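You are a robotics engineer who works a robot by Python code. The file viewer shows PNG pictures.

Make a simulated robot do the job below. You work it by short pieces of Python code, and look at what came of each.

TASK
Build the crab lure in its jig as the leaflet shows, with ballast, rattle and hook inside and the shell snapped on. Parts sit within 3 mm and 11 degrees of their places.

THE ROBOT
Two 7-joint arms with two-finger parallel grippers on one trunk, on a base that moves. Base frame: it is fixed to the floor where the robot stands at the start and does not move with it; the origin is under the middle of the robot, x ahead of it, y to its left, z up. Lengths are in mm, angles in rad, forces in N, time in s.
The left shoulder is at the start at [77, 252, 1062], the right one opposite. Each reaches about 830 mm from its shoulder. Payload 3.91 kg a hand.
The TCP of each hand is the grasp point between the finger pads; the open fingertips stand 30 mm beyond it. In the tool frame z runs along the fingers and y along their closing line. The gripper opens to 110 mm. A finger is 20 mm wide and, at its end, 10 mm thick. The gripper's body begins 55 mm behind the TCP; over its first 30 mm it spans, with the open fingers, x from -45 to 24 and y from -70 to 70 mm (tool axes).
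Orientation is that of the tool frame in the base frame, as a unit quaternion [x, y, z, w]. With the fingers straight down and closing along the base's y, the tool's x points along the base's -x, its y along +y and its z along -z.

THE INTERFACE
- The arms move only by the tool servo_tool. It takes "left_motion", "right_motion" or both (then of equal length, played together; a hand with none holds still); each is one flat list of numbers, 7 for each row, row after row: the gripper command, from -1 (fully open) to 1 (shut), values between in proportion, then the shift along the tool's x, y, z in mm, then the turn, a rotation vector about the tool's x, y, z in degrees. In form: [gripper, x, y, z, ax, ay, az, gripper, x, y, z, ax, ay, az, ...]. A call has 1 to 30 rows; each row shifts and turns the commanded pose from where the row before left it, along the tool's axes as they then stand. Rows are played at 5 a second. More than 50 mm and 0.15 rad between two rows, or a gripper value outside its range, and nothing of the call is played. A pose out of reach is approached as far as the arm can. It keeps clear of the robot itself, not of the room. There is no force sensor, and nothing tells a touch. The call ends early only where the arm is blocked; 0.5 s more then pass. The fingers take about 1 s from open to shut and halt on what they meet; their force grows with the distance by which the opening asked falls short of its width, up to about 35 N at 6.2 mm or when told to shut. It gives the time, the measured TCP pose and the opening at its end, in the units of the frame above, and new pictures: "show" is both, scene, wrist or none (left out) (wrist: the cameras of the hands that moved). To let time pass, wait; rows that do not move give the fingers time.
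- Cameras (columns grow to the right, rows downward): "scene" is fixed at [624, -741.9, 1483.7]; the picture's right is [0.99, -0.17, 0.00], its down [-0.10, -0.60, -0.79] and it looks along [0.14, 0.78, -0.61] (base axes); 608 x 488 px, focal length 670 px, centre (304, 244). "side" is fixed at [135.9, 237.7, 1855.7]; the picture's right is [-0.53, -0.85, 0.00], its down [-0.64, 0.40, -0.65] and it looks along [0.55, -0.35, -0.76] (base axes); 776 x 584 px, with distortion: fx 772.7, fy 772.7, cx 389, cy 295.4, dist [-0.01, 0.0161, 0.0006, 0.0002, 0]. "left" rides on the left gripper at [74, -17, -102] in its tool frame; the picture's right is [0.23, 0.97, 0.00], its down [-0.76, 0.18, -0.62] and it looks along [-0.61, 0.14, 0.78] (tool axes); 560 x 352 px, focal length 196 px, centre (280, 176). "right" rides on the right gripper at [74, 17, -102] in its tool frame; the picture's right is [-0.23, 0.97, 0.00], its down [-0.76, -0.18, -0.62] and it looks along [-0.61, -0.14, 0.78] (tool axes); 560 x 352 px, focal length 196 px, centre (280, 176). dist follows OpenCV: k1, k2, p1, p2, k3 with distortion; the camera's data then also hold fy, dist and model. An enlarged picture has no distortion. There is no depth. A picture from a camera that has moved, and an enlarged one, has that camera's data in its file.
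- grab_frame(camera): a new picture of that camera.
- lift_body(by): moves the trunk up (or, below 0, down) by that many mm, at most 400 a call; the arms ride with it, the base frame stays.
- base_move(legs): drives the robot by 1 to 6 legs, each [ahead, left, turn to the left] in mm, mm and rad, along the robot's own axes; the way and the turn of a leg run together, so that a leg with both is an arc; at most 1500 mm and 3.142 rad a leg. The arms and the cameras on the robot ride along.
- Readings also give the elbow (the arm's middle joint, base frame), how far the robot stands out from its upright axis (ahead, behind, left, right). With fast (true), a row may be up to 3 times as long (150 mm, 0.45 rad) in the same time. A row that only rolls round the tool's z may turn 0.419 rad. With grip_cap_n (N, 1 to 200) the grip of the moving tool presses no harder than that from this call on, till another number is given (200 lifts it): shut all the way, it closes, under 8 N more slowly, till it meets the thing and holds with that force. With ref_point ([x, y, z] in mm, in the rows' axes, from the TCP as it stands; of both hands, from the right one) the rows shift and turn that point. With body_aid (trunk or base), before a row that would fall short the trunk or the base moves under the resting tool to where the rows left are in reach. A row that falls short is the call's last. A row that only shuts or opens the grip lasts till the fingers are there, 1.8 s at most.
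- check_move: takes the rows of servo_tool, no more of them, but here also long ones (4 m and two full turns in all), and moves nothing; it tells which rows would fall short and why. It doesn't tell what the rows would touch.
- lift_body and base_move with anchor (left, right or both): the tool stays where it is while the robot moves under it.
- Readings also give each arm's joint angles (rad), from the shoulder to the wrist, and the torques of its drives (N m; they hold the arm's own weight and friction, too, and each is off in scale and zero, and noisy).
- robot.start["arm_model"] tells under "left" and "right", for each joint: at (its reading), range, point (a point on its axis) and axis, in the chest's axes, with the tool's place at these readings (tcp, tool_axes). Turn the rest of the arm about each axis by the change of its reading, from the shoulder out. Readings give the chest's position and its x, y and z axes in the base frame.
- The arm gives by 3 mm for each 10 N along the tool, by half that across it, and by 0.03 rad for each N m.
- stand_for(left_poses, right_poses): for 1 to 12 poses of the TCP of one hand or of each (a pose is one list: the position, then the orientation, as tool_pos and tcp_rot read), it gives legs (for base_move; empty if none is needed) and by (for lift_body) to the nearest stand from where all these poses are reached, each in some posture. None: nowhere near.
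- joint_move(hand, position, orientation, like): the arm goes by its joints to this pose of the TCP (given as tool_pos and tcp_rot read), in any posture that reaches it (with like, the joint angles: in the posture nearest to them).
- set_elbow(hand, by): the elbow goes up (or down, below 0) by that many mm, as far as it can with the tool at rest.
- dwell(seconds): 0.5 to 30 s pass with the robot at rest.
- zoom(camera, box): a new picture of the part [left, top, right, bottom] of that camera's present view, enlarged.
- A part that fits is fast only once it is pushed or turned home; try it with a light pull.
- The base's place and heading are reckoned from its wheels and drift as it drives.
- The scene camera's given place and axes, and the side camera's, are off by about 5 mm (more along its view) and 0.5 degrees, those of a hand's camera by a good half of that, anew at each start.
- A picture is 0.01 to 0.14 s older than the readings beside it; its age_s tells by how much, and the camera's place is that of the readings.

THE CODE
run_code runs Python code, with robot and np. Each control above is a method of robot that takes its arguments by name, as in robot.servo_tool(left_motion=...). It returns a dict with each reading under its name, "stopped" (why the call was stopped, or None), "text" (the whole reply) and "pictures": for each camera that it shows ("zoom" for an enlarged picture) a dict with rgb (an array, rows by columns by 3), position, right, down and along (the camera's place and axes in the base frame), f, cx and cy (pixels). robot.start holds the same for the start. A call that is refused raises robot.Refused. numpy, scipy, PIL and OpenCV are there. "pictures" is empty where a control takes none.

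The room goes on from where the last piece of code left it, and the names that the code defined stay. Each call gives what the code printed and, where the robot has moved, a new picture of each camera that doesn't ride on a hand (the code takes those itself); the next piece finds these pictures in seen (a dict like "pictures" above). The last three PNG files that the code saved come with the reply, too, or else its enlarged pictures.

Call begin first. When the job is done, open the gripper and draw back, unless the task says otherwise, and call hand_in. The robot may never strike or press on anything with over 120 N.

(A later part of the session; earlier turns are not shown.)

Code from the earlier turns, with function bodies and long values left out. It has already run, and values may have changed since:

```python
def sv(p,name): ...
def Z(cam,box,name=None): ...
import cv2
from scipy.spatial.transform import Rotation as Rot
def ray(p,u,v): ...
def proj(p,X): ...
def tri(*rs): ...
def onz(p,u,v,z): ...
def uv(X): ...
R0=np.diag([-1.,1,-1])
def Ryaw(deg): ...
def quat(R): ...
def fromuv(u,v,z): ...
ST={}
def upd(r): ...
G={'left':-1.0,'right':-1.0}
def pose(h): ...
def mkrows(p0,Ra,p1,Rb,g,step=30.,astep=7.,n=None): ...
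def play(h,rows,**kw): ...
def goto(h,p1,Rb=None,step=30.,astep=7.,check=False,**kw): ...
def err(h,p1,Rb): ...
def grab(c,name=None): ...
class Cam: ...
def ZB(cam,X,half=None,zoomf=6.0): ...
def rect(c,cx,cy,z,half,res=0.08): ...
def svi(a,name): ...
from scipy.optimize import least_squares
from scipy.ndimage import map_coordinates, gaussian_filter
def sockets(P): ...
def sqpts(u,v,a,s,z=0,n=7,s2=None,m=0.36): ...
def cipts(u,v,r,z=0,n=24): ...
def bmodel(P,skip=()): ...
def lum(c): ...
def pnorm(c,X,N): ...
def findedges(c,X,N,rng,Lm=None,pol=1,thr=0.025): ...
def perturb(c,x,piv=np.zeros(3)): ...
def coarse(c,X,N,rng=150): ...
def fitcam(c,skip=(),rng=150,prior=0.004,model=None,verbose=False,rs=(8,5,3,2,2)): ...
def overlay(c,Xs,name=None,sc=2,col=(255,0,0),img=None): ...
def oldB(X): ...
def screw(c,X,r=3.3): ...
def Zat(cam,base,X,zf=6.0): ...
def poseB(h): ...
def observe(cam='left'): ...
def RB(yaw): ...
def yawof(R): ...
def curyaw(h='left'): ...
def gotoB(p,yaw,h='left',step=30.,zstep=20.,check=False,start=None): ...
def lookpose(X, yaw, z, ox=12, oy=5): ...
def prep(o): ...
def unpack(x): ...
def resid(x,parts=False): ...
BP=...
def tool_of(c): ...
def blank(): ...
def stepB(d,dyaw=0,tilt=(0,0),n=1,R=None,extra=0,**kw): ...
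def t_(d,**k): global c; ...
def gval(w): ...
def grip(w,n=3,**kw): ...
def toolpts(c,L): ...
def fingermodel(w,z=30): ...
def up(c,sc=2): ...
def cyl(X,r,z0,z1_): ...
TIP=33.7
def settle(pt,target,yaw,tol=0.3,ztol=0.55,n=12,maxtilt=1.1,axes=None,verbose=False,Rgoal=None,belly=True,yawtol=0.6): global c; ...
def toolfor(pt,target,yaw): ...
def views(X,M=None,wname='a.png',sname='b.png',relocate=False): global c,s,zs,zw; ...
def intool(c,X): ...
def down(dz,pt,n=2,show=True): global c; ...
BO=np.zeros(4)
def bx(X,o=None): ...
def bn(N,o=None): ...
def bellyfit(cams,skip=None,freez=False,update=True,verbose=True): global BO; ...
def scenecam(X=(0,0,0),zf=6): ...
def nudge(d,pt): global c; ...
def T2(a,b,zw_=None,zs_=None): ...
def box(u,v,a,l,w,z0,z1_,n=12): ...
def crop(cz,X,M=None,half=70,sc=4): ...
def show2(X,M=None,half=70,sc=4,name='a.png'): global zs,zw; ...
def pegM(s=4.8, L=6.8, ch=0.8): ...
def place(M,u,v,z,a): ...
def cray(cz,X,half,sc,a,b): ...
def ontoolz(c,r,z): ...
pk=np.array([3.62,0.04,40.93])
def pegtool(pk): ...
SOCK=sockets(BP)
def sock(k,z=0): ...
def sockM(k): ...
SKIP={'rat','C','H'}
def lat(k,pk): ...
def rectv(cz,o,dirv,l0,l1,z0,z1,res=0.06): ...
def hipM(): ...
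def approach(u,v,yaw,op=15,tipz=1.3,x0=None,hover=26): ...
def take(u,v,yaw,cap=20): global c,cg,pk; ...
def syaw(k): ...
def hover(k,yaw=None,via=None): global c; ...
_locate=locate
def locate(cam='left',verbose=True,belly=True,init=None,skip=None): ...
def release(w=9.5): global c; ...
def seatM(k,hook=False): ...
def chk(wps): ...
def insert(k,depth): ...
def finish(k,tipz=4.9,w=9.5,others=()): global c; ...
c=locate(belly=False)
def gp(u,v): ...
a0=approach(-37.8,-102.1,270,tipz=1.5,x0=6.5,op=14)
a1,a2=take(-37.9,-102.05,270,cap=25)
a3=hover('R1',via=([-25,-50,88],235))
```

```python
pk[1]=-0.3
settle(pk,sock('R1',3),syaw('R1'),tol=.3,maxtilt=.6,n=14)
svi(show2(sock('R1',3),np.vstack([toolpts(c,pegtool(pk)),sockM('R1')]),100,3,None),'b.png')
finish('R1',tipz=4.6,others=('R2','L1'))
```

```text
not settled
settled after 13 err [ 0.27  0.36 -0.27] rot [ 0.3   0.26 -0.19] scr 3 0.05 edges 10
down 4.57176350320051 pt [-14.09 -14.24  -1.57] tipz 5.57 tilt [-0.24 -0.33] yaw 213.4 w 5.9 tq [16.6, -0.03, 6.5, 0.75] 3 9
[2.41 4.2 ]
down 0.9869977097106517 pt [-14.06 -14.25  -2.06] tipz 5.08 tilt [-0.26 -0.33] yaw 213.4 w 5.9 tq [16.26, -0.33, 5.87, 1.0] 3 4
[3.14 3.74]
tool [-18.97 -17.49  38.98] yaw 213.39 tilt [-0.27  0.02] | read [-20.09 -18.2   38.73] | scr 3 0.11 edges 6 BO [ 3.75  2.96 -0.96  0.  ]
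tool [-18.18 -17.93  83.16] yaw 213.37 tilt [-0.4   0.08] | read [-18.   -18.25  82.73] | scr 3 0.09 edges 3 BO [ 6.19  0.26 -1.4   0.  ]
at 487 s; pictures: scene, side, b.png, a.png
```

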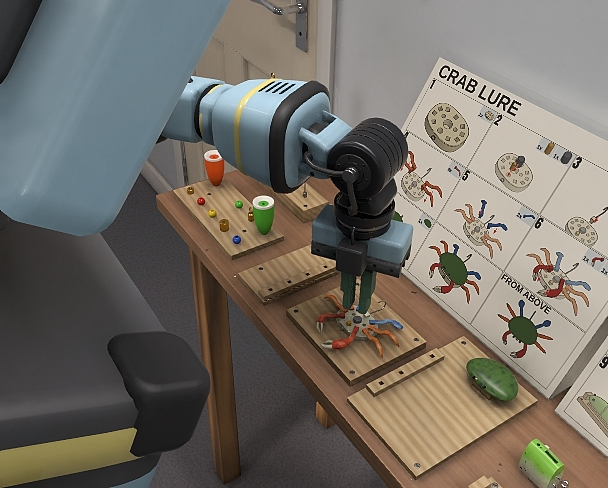

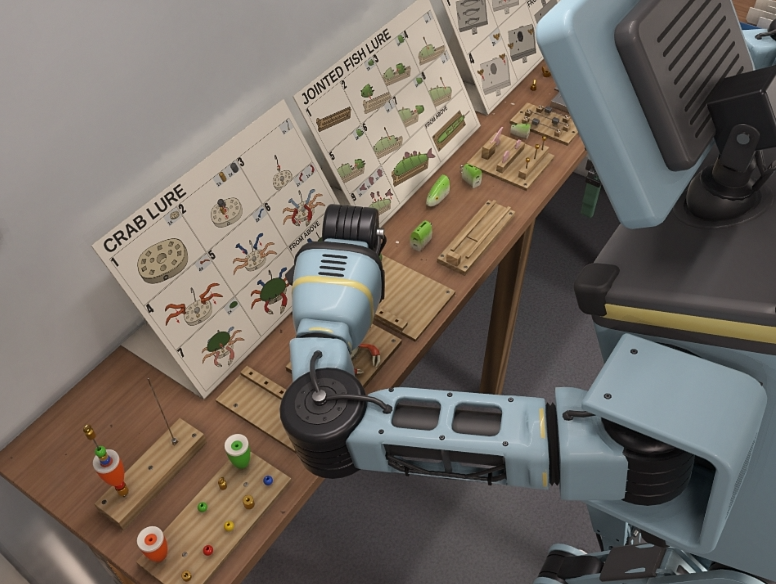

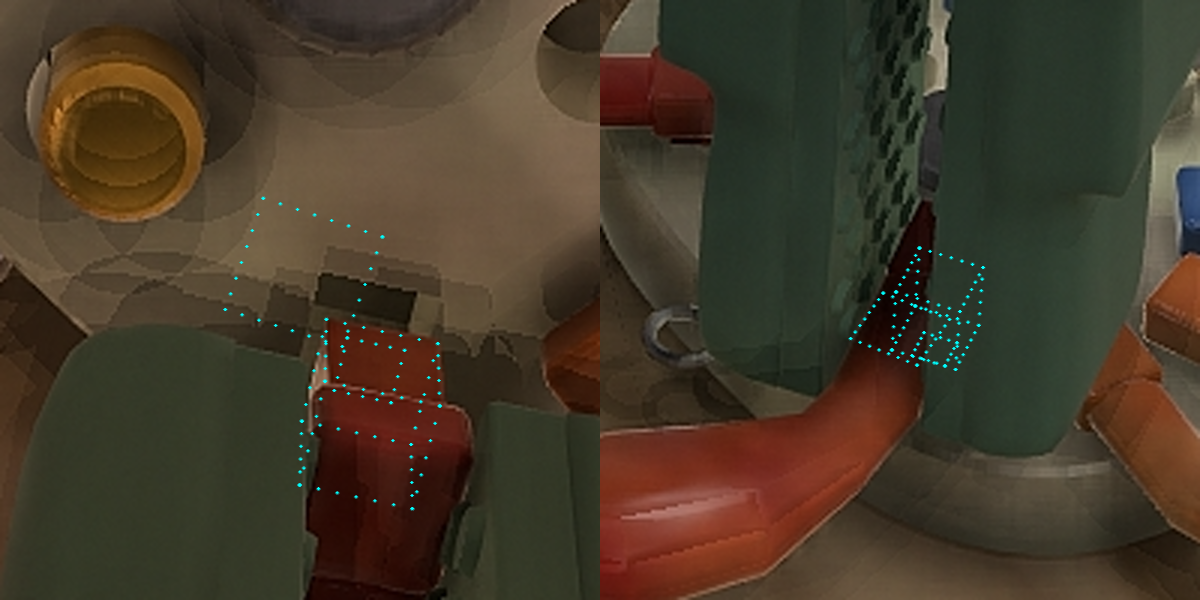

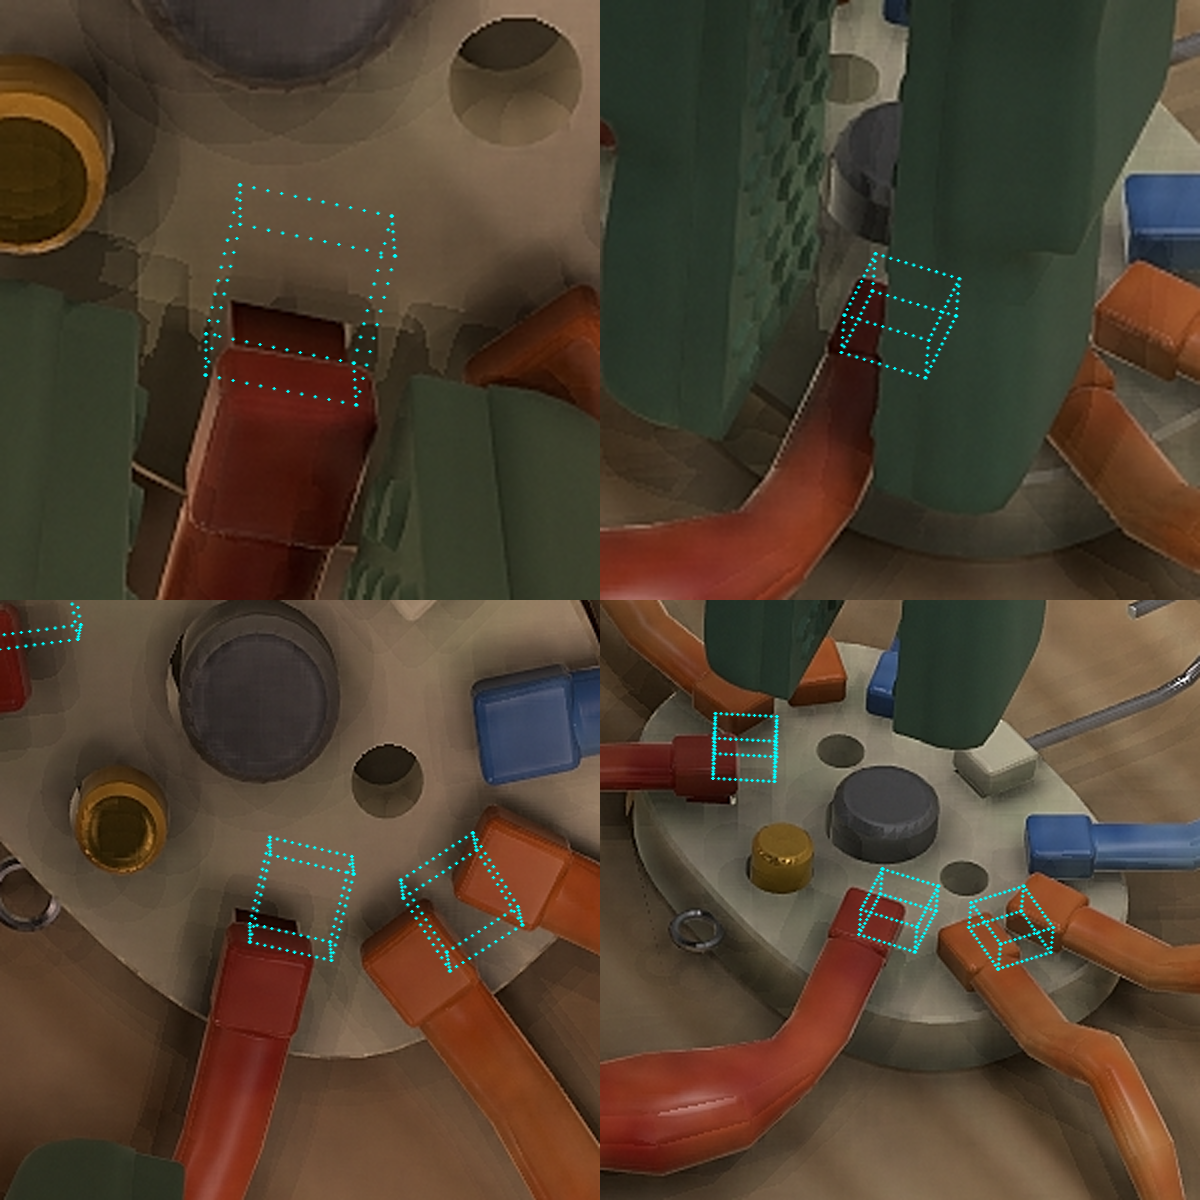

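```python
TRACK=False
def bellysearch(cams,verbose=True):
    """bounded search on the two pin holes, then refine"""
    global BO
    X,N=bmodel(BP,SKIP);Gs=[np.gradient(gaussian_filter(lum(k),1.0)) for k in cams];best=(-9,None)
    Ns=[pnorm(k,X,N)[1] for k in cams]
    for a in np.arange(-3,3.1,1.):
        for du in np.arange(-1,1.01,.2):
            for dv in np.arange(-1,1.01,.2):
                o=np.array([du,dv,a,0]);sc=0
                for k,(gy,gx),n in zip(cams,Gs,Ns):
                    q=k.proj(bx(X,o))-.5;sc+=np.clip(map_coordinates(gx,[q[:,1],q[:,0]],order=1)*n[:,0]+map_coordinates(gy,[q[:,1],q[:,0]],order=1)*n[:,1],-.06,.06).mean()
                if sc>best[0]: best=(sc,o)
    BO=best[1];o=bellyfit(cams,verbose=verbose)
    if np.abs(o[:2]-best[1][:2]).max()>.4: BO=best[1];print('kept coarse')
    return BO
BO=np.zeros(4);c=_locate(belly=False);zw=Zat('left',c,np.zeros(3),5);zs=scenecam()
print(SKIP,bellysearch([zw,zs]))
M=np.vstack([seatM(k) for k in SOCK if k!='H']+[bx(bmodel(BP,SKIP)[0])])
overlay(zw,M,'b.png',col=(0,255,255));overlay(zs,M,'c.png',col=(0,255,255))
show2(sock('R1',3),seatM('R1'),60,5)
```

```text
tool [-18.17 -18.01  83.18] yaw 213.36 tilt [-0.36  0.08] | read [-18.   -18.25  82.73] | scr 3 0.04 edges 0 BO [0. 0. 0. 0.]
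belly [-0.01 -0.45 -1.05 -0.  ] inl 97
{'C', 'R3', 'R2', 'L3', 'L1', 'L2', 'H', 'R4', 'R1', 'L4', 'rat'} [-0.01 -0.45 -1.05  0.  ]
at 487 s; pictures: b.png, c.png, a.png
```

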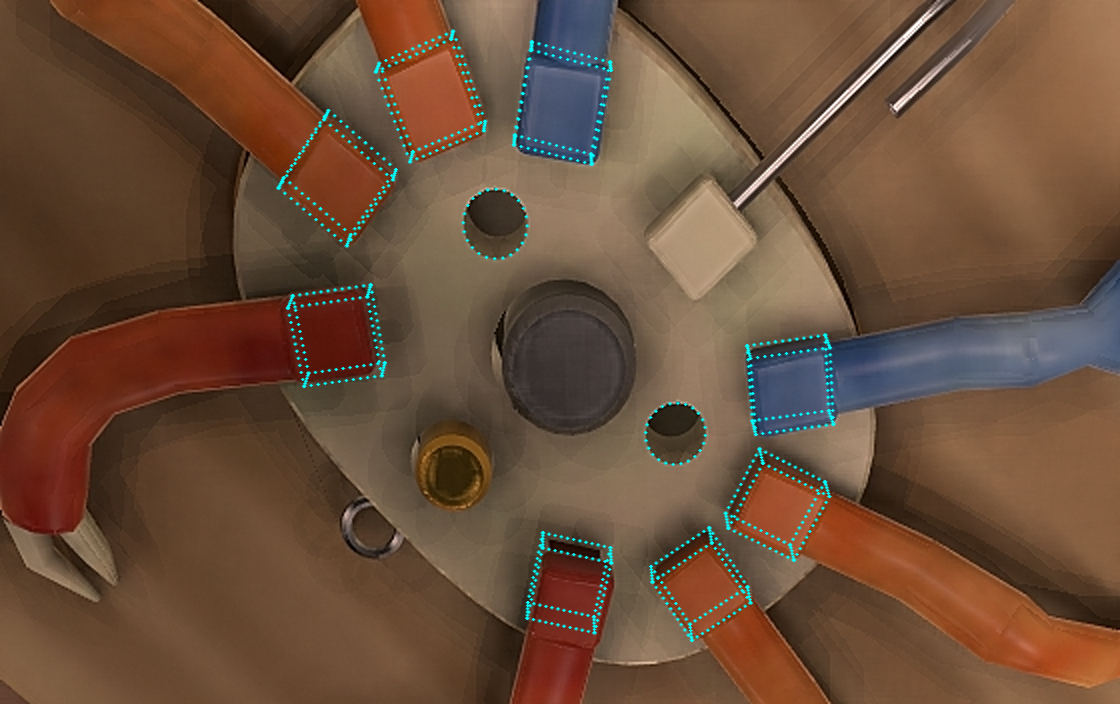

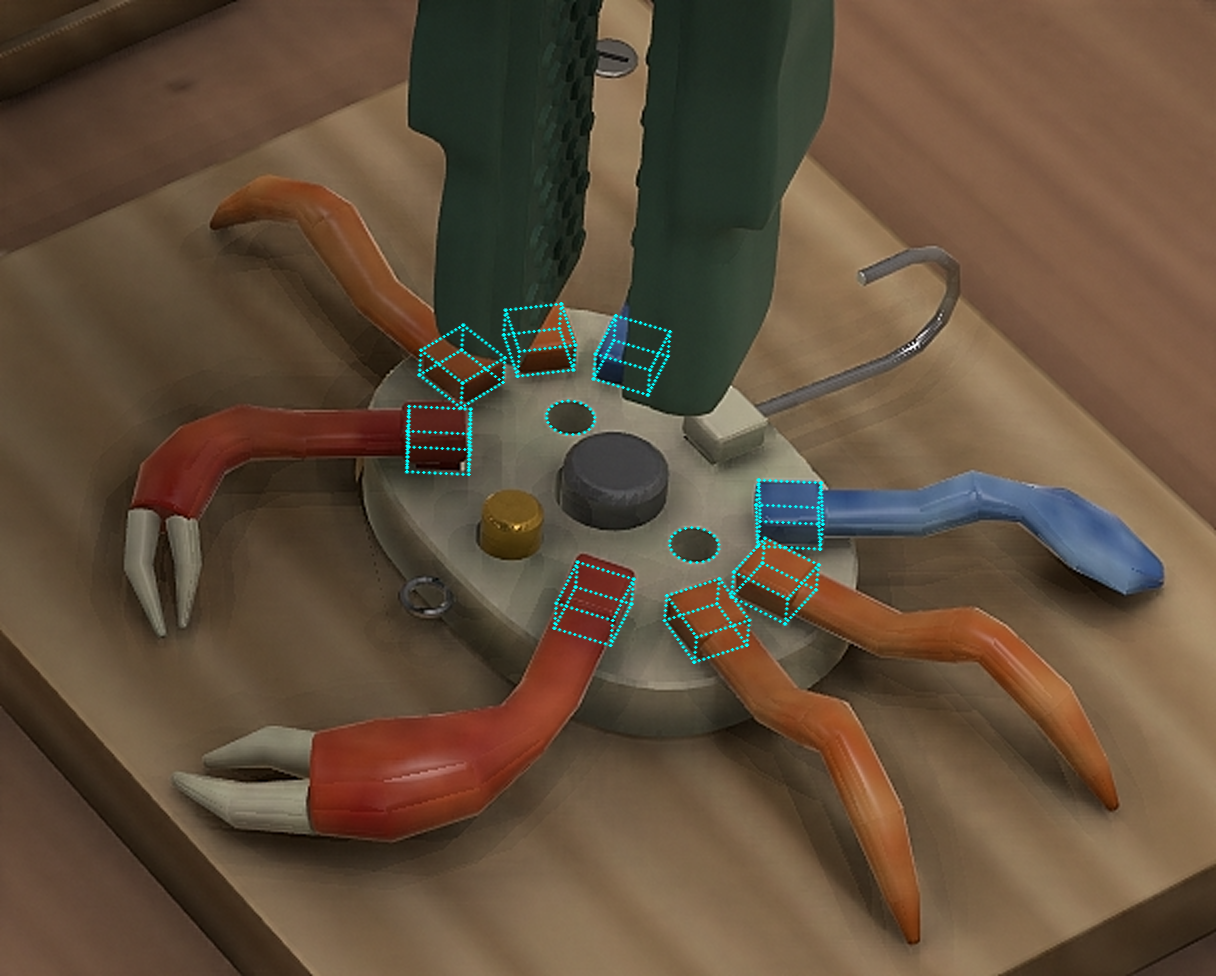

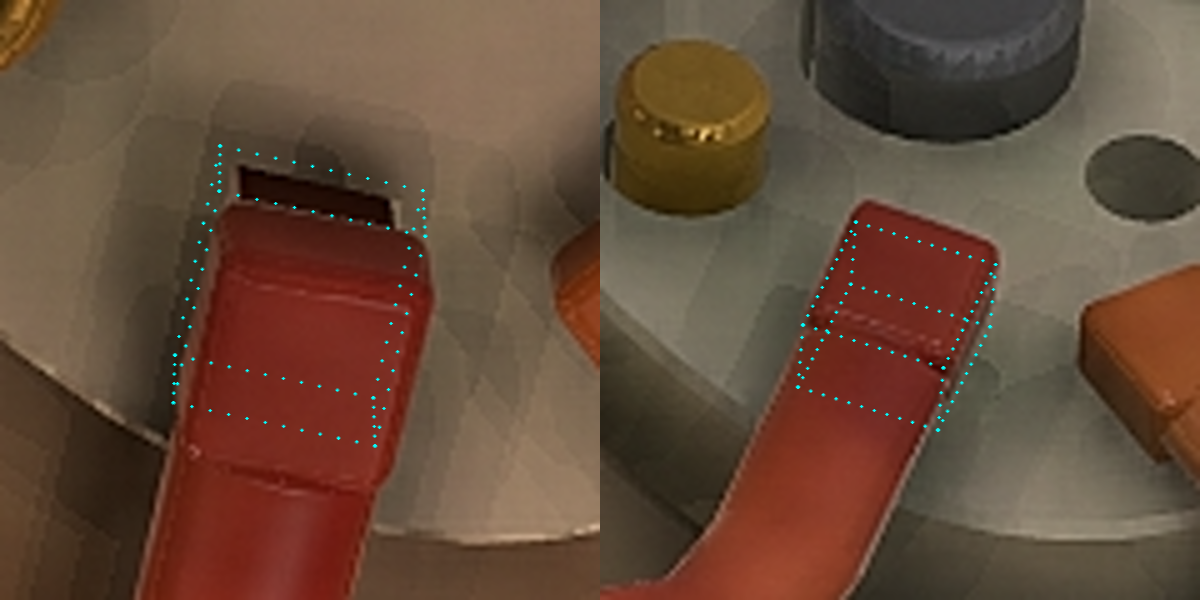

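```python
def loc(verbose=False):
    global c
    c=_locate(verbose=verbose,belly=False);return c
def tipz(): return toolpts(c,[0,0,TIP+0.9])[2]
def press(center,yaw,ztop,over=5.0):
    """closed fingertips centred over (u,v); ztop: expected height where they stop"""
    pt=np.array([0,0,TIP+0.9]);tg=np.array([center[0],center[1],0.])
    p=poseB('left')[0]
    if abs(curyaw()-yaw)>3 or np.linalg.norm(p[:2]-tg[:2])>6:
        if p[2]<66: stepB([0,0,68-p[2]],n=3)
        gotoB(toolfor(pt,tg+[0,0,34],yaw),yaw)
    settle(pt,tg+[0,0,ztop+6],yaw,tol=.7,maxtilt=.5,belly=False)
    tq0=ST['left_joint torques'][0];z0=tipz();tot=0
    for dz in [3.5,z0-3.5-ztop]+[over/2]*2:
        stepB([0,0,-dz],R=c.Rt,n=2,extra=3);loc();tot+=dz;print('cmd z %.2f'%(z0-tot),'tip z %.2f'%tipz(),'dtq %.2f'%(ST['left_joint torques'][0]-tq0))
    stepB([0,0,over+8],R=c.Rt,n=4);stepB([0,0,28],R=c.Rt,n=3,extra=2);loc()
def limb(k,a,l):
    u,v,an=SOCK[k];return bx(place([a,l,0],u,v,0,an))
grip(0,4,grip_cap_n=10)
press(limb('R1',3,3),syaw('R1'),4.0,4.0)
zw=Zat('left',c,np.zeros(3),5);zs=scenecam();bellysearch([zw,zs])
show2(sock('R1',3),seatM('R1'),60,5)
```

```text
settled after 3 err [0.01 0.12 0.36] rot [ 0.41 -0.14  0.03] scr 3 0.14 edges 0
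cmd z 6.14 tip z 6.55 dtq 0.03
cmd z 4.00 tip z 4.38 dtq 0.09
cmd z 2.00 tip z 4.26 dtq -1.35
cmd z 0.00 tip z 4.08 dtq -2.94
belly [ 0.15 -0.39 -0.26 -0.  ] inl 80
at 498 s; pictures: scene, side, a.png
```

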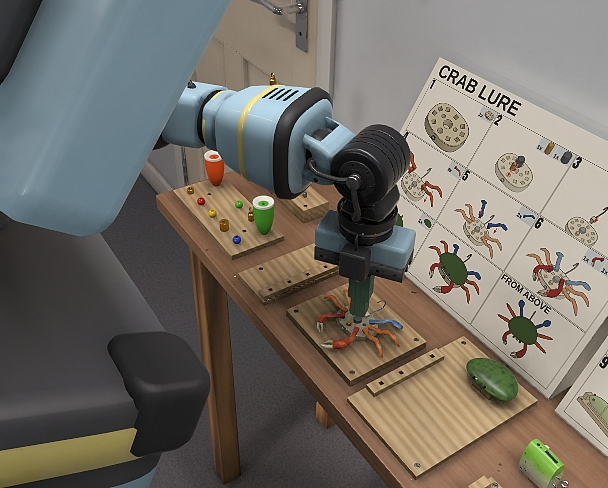

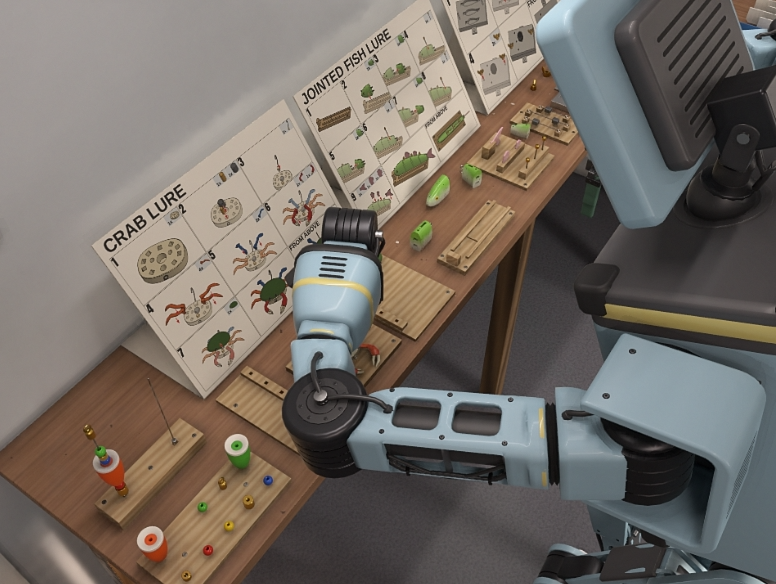

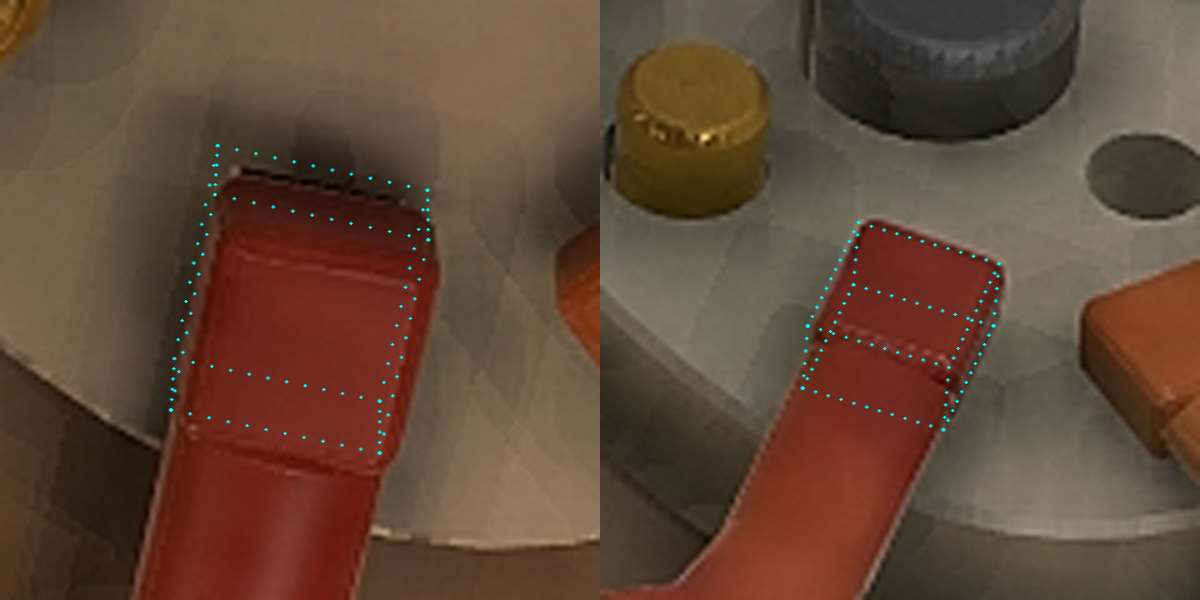

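```python
print('ballast+rattle');press(bx([-6.5,0,0]),180,6.0,6.0)
print('hook');press(bx([17.5,0,0]),180,4.5,6.0)
print('small claw');press(limb('L1',3,-3),syaw('L1'),4.0,4.0)
gotoB([5,0,85],90);loc(True)
zw=Zat('left',c,np.zeros(3),5);zs=scenecam();bellysearch([zw,zs])
M=np.vstack([seatM(k) for k in SOCK if k!='H']+[bx(bmodel(BP,SKIP)[0]),bx(box(15.5,0,0,7,6.8,0,4.5)),bx(cipts(0,0,5,6)[0]),bx(cipts(-14,0,2.7,6)[0])])
overlay(zw,M,'a.png',col=(0,255,255));overlay(zs,M,'b.png',col=(0,255,255))
```

```text
ballast+rattle
settled after 1 err [-0.06  0.08 -0.34] rot [0.04 0.09 0.11] scr 6 1.30 edges 0
cmd z 8.84 tip z 9.40 dtq -0.35
cmd z 6.00 tip z 6.76 dtq -0.40
cmd z 3.00 tip z 4.27 dtq -1.38
cmd z 0.00 tip z 4.25 dtq -4.31
hook
settled after 2 err [-0.18 -0.55 -0.01] rot [0.   0.08 0.13] scr 5 0.27 edges 0
cmd z 7.01 tip z 6.93 dtq 0.14
cmd z 4.50 tip z 4.55 dtq 0.10
cmd z 1.50 tip z 3.95 dtq -2.30
cmd z -1.50 tip z 3.81 dtq -3.90
small claw
settled after 1 err [0.01 0.29 0.54] rot [-0.2   0.04 -0.01] scr 3 0.13 edges 0
cmd z 5.96 tip z 6.84 dtq -0.53
cmd z 4.00 tip z 4.74 dtq -0.27
cmd z 2.00 tip z 4.19 dtq -1.21
cmd z 0.00 tip z 4.10 dtq -2.35
tool [ 5.73 -1.18 82.19] yaw 90.20 tilt [ 0.22 -0.05] | read [ 6.19 -0.6  81.53] | scr 4 0.10 edges 0 BO [ 0.15 -0.39 -0.26  0.  ]
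belly [-0.29 -0.14 -0.38 -0.  ] inl 85
at 528 s; pictures: scene, side, a.png, b.png
```

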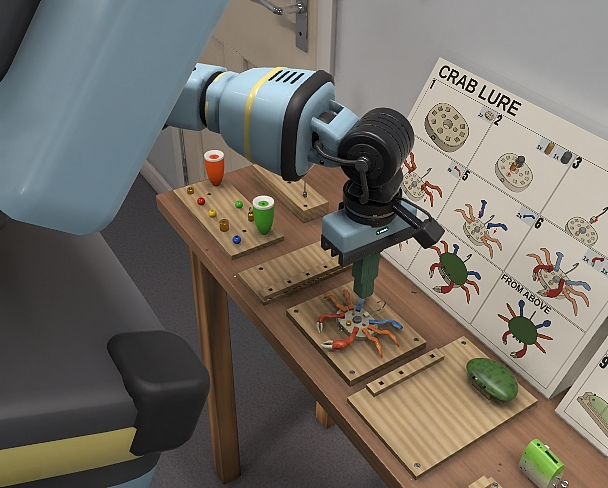

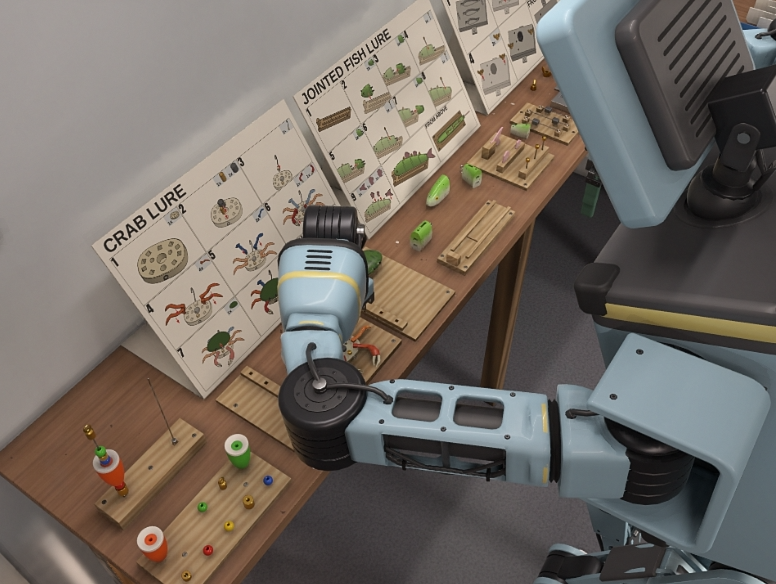

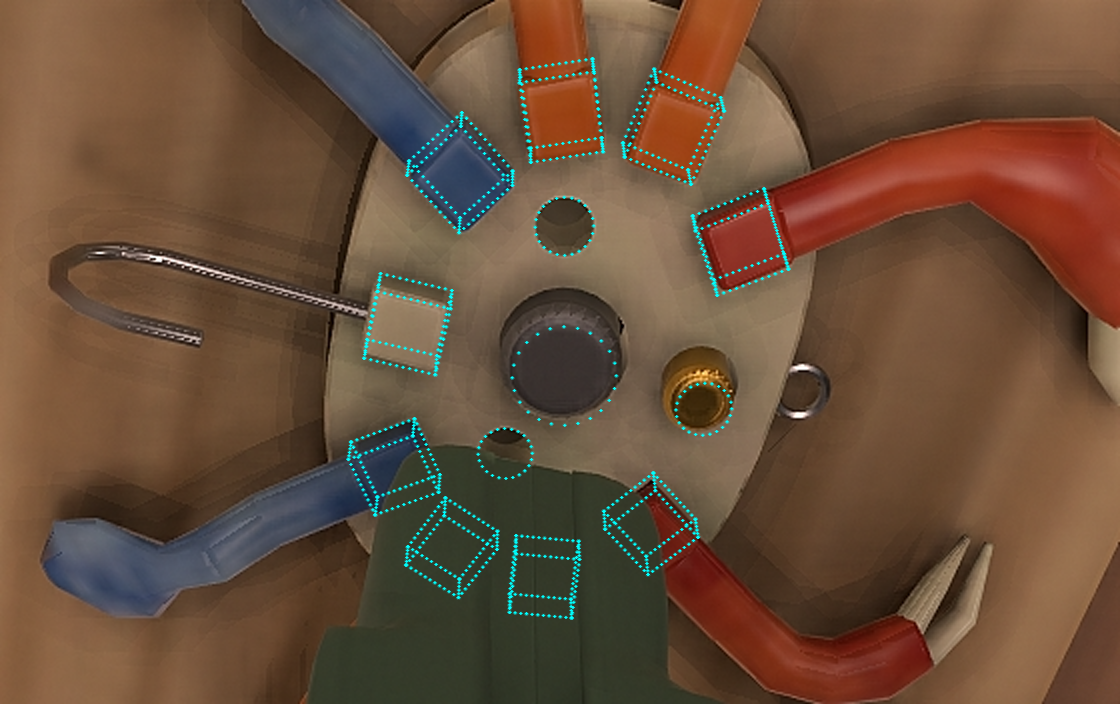

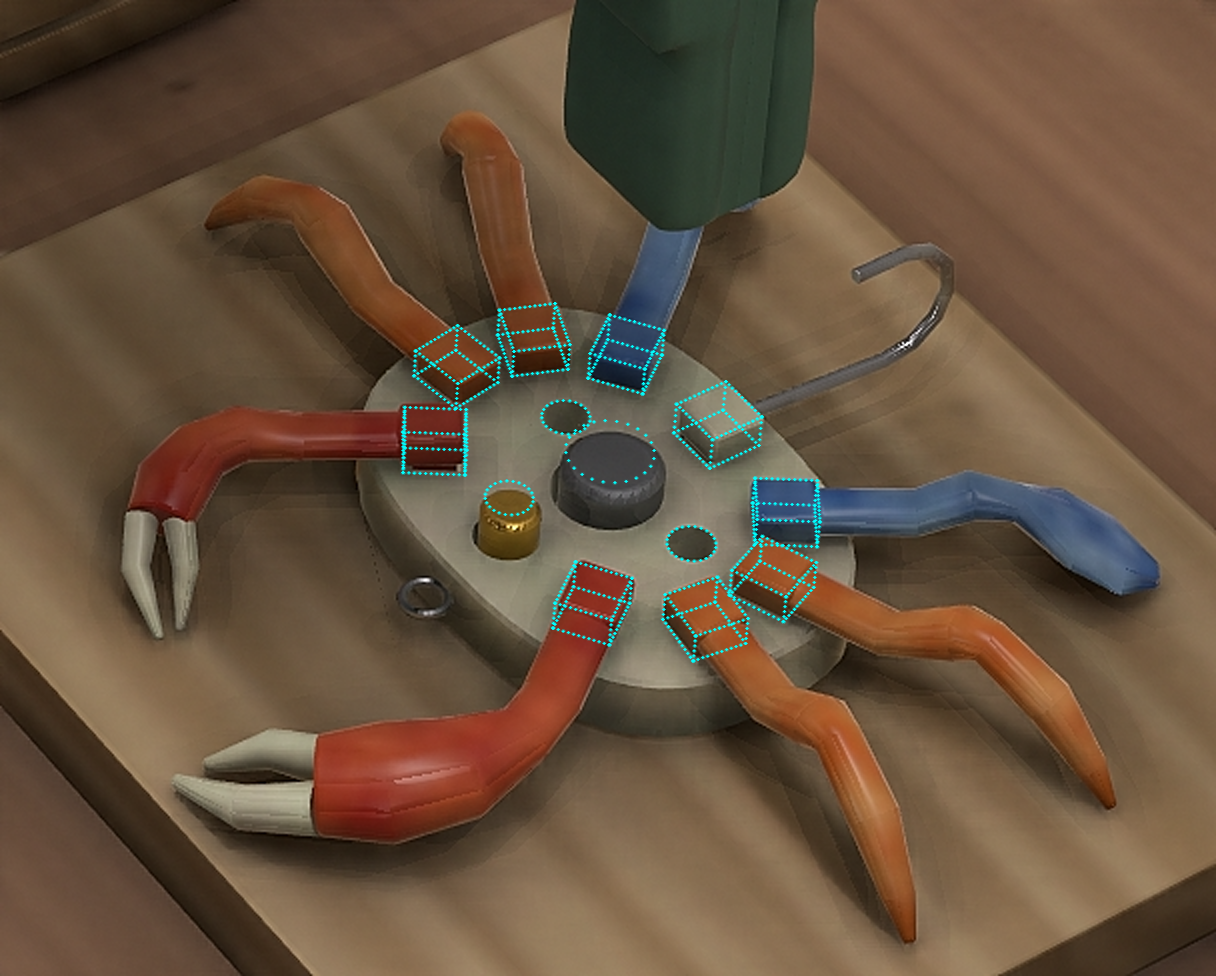

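```python
grip(100,3)
gotoB([60,-100,110],0)
gotoB([92,-172,95],0);loc(True)
zw=Zat('left',c,np.array([75,-175,8.]),4);zs=scenecam([75,-175,5])
svi(up(zw),'a.png');svi(up(zs),'b.png');svi(c.img,'c.png')
```

```text
tool [  93.36 -171.83   94.01] yaw 0.10 tilt [-0.1  -0.05] | read [  94.01 -170.88   93.89] | scr 4 0.36 edges 0 BO [-0.29 -0.14 -0.38  0.  ]
at 534 s; pictures: scene, side, a.png, b.png, c.png
```

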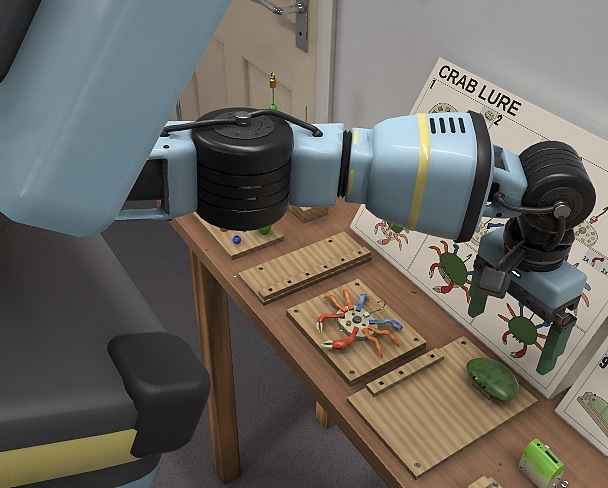

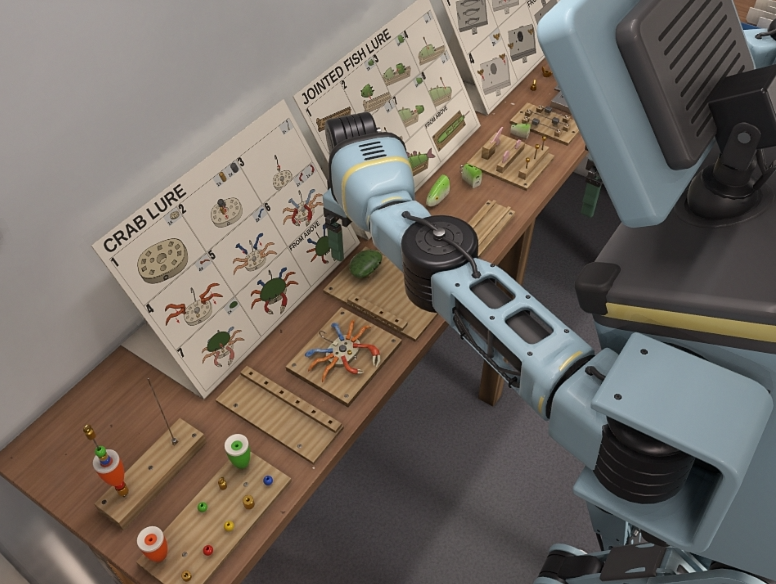

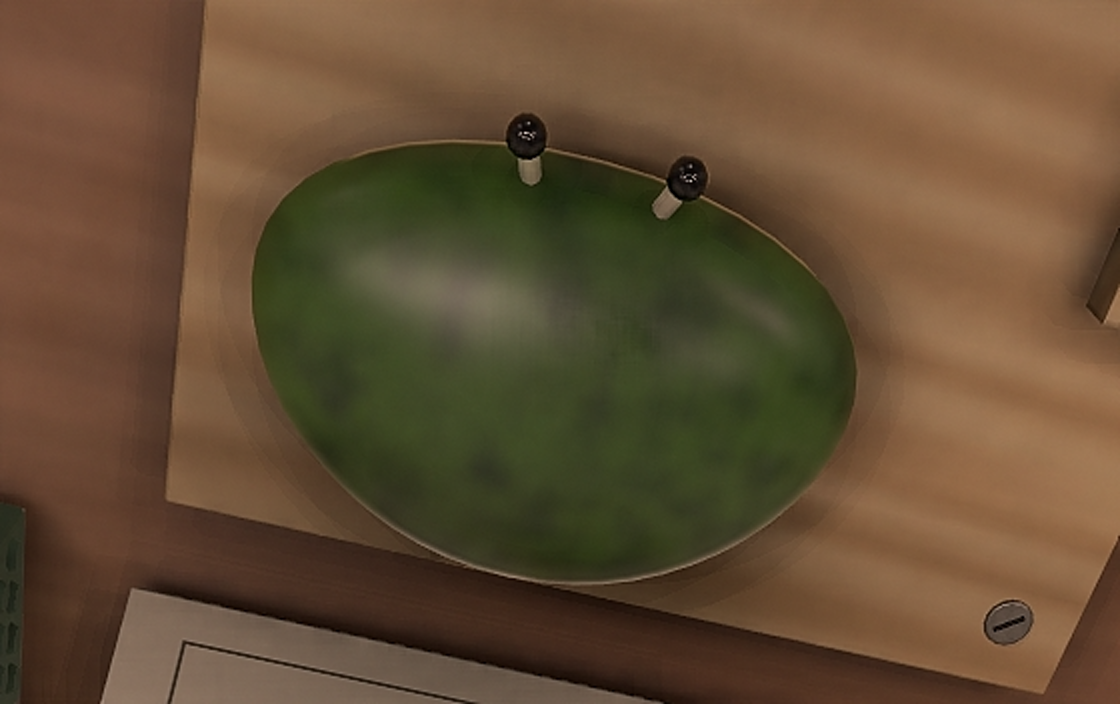

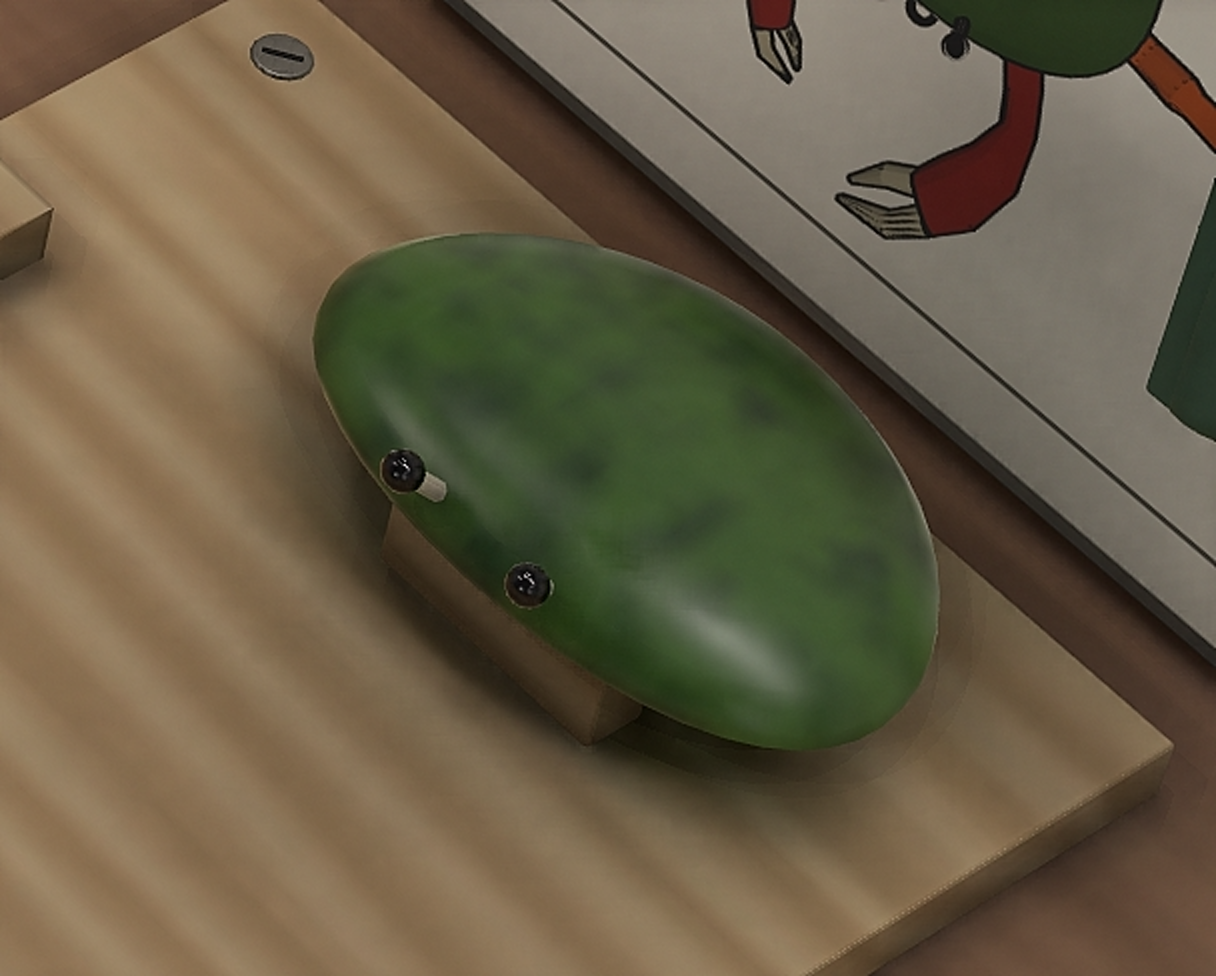

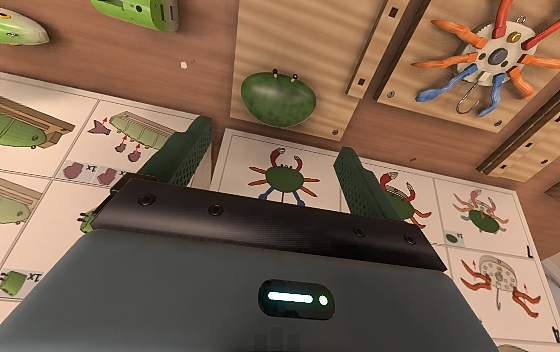

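```python
def T3(a,b):
    X,e=tri(zw.ray(a[0]/2,a[1]/2),zs.ray(b[0]/2,b[1]/2));print(X,e);return X
eR=T3((526,136),(529,585));eL=T3((687,178),(403,470))
print('stand corners',zs.onz(385/2,562/2,-12),zs.onz(589/2,745/2,-12))
def greenmask(k):
    im=gaussian_filter(k.img.astype(float),(0.7,0.7,0));m=((im[...,1]-im[...,0])/(im.sum(2)+10)>-0.012).astype(np.uint8)
    return m
def contour(k,X):
    m=greenmask(k);m=cv2.morphologyEx(m,cv2.MORPH_OPEN,np.ones((5,5),np.uint8));cs_,_=cv2.findContours(m,cv2.RETR_EXTERNAL,cv2.CHAIN_APPROX_NONE);q=k.proj(np.array(X,float))
    for cc in cs_:
        if cv2.pointPolygonTest(cc,(float(q[0]),float(q[1])),False)>0: return cc[:,0,:]+.5
def support(P2,dirs): return (P2@dirs.T).max(0)
ang=np.linspace(0,2*np.pi,72,endpoint=False);DIRS=np.stack([np.cos(ang),np.sin(ang)],1)
def dome(x):
    u,v,z,a,b,h,rim,yaw,e=x
    t=np.linspace(0,2*np.pi,120,endpoint=False)[:,None];ph=np.linspace(0,np.pi/2,25)[None,:]
    ct=np.sign(np.cos(t))*np.abs(np.cos(t))**e;st=np.sign(np.sin(t))*np.abs(np.sin(t))**e
    X=np.stack([a*ct*np.cos(ph),b*st*np.cos(ph),h*np.sin(ph)+0*t],-1).reshape(-1,3)
    X=np.vstack([X,np.c_[a*ct,b*st,0*t-rim]]);return place(X,u,v,z,yaw)
SV=[(zw,contour(zw,[80,-175,10])),(zs,contour(zs,[80,-175,10]))]
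shw,shs=zw,zs
def fn(x): 
    X=dome(x);return np.concatenate([(support(k.proj(X),DIRS)-support(cc,DIRS))*np.linalg.norm(k.t-x[:3])/k.f for k,cc in SV])
so=least_squares(fn,[80,-175,4,25,35,14,2,0,1],loss='soft_l1',f_scale=.2);print(so.x,np.abs(so.fun).mean())
X=dome(so.x);overlay(zw,X[::7],'a.png',col=(0,255,255));overlay(zs,X[::7],'b.png',col=(0,255,255))
```

```text
[  52.88 -183.87   12.85] [0.01, 0.01]
[  52.78 -166.27   12.99] [0.04, 0.04]
stand corners [  61.25 -160.84  -12.  ] [  61.83 -189.57  -12.  ]
code73:18: RuntimeWarning: divide by zero encountered in power
  ct=np.sign(np.cos(t))*np.abs(np.cos(t))**e;st=np.sign(np.sin(t))*np.abs(np.sin(t))**e
code73:18: RuntimeWarning: invalid value encountered in multiply
  ct=np.sign(np.cos(t))*np.abs(np.cos(t))**e;st=np.sign(np.sin(t))*np.abs(np.sin(t))**e
[  77.74 -175.06    2.9    21.88   35.79   19.44   -1.47    0.16    0.83] 0.6591480223600706
at 534 s; pictures: a.png, b.png
```

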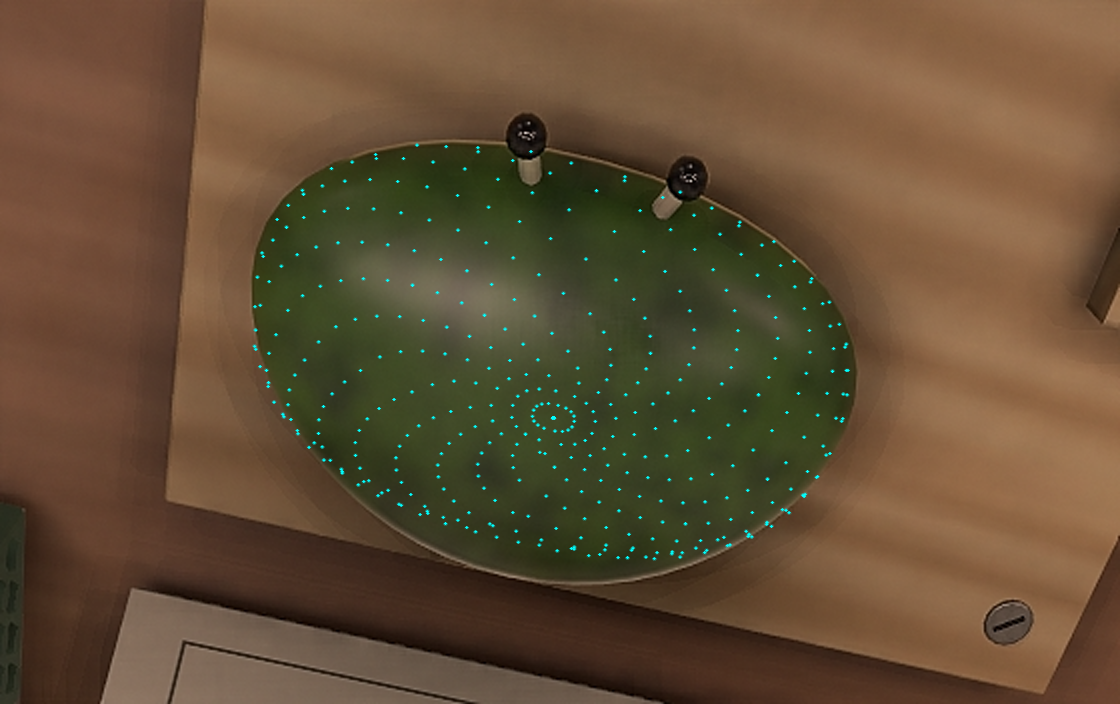

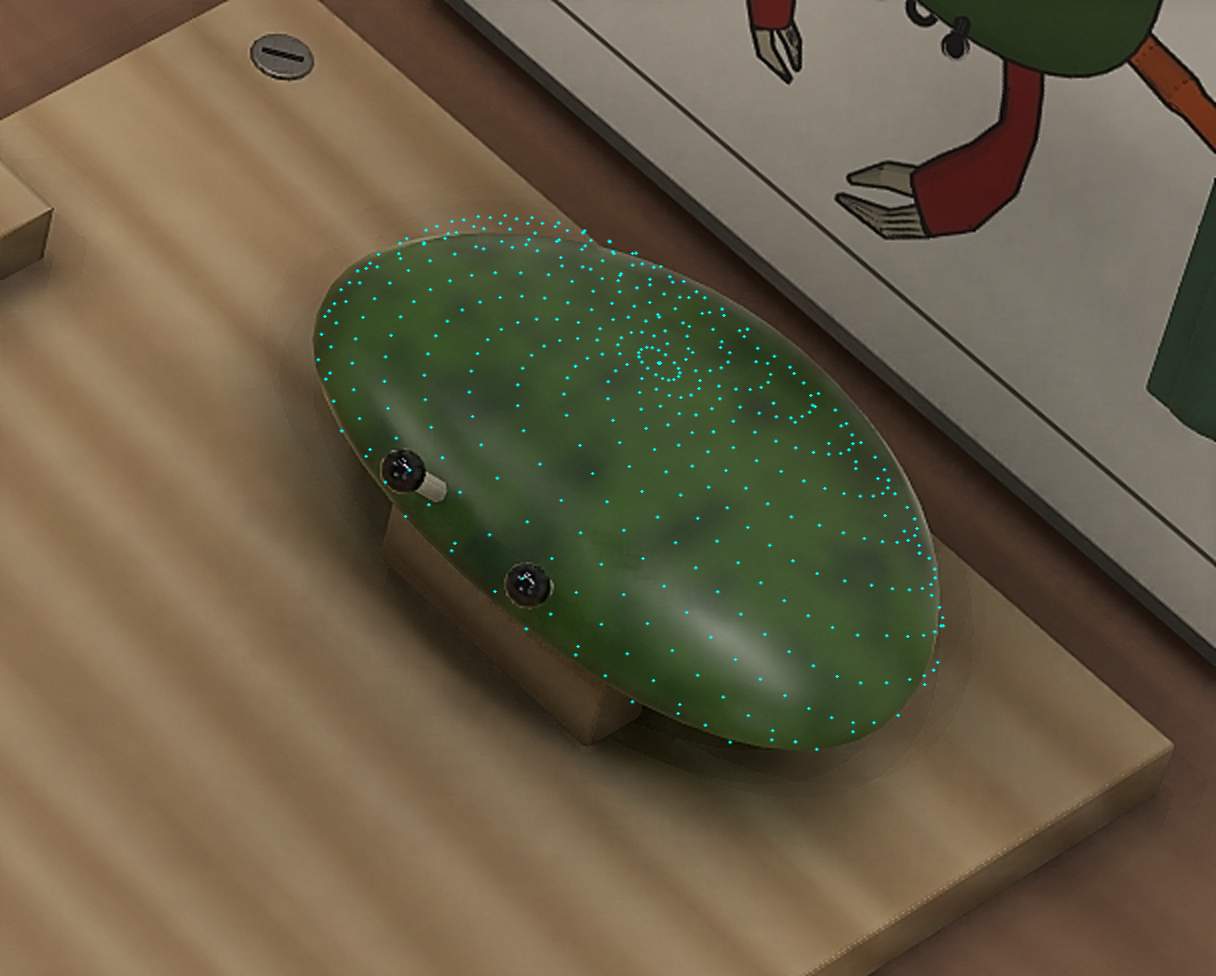

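```python
gotoB([20,40,150],0)
pr=grab('right');cr=Cam(pr);p_,R_=poseB('right');HRt=R_.T@(cr.t0-p_);HRR=R_.T@cr.R0;print(HRt,p_)
def camtool(campos,az,pitch):
    """right tool pose: tool pitched forward by pitch from straight down, heading az, camera at campos"""
    R=Rot.from_euler('z',az,degrees=True).as_matrix()@Rot.from_euler('y',-pitch,degrees=True).as_matrix()@R0
    return np.array(campos,float)-R@HRt,R
p1,R1=camtool([-175,-200,30],15,45);print('tcp',p1,'tip',p1+R1@[0,0,34],'wrist',p1+R1@[0,0,-190],'along',R1@HRR[:,2])
def gotoR(p1,R1,check=False):
    p0,Ra=poseB('right');rows=mkrows(p0,Ra,np.array(p1,float),R1,G['right'],25,6)
    if check: print(robot.check_move(right_motion=[x for r_ in rows[:30] for x in r_])['text']);return
    return play('right',rows)
gotoR(p1+[-40,-30,60],R1,True);gotoR(p1,R1,True)
blank()
```

```text
[  73.15   17.09 -101.95] [-225.34 -467.58  137.51]
tcp [ -50.98 -184.46    9.64] tip [ -27.76 -178.24  -14.4 ] wrist [-180.75 -219.23  143.99] along [ 0.99  0.12 -0.12]
right hand would fall short: row 3 (row 3: joint 4 at its end (1 is at the shoulder); short by 12.0 mm and 0.035 rad; another posture of the arm reaches the last pose; with body_aid the robot looks for a place from which the rows are in reach)
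every row is in reach
at 536 s; pictures: scene, side
```

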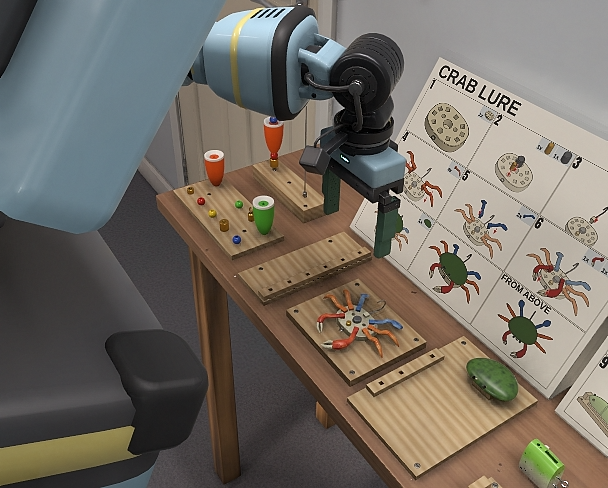

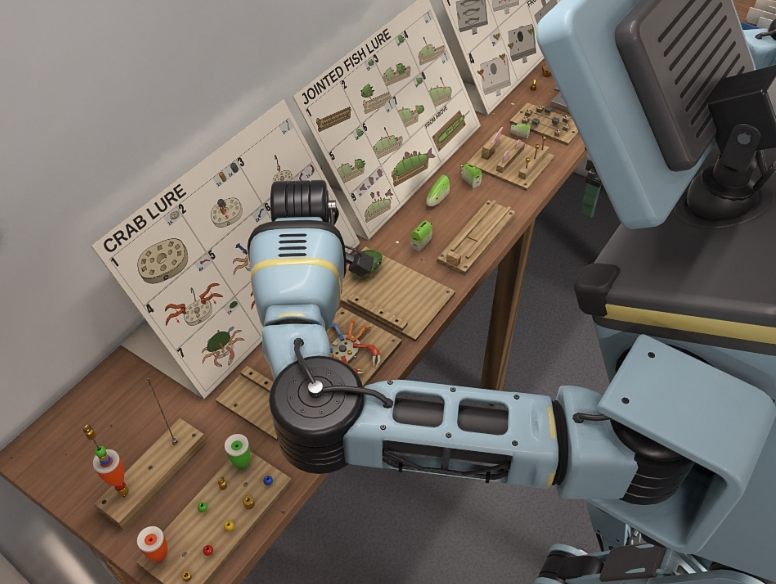

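```python
p1,R1=camtool([-165,-205,28],15,62);print('tcp',p1,'tip',p1+R1@[0,0,34],'wrist',p1+R1@[0,0,-190])
gotoR([-110,-400,150],RB(0),True)
gotoR([-110,-400,150],RB(0));print(poseB('right')[0])
gotoR(p1+[0,-30,90],R1,True)
r=gotoR(p1+[0,-30,90],R1);print(poseB('right')[0])
gotoR(p1,R1,True)
svi(grab('right')['rgb'],'a.png')
```

```text
tcp [ -40.45 -189.32   44.73] tip [ -11.46 -181.55   28.77] wrist [-202.5  -232.74  133.93]
every row is in reach
[-110.32 -400.97  148.98]
every row is in reach
[ -40.66 -217.77  137.04]
right hand would fall short: row 1, 3 (row 1: joint 3, 5 at its end (1 is at the shoulder); short by 24.0 mm and 0.017 rad; another posture of the arm reaches the last pose; with body_aid the robot looks for a place from which the rows are in reach)
at 542 s; pictures: scene, side, a.png
```

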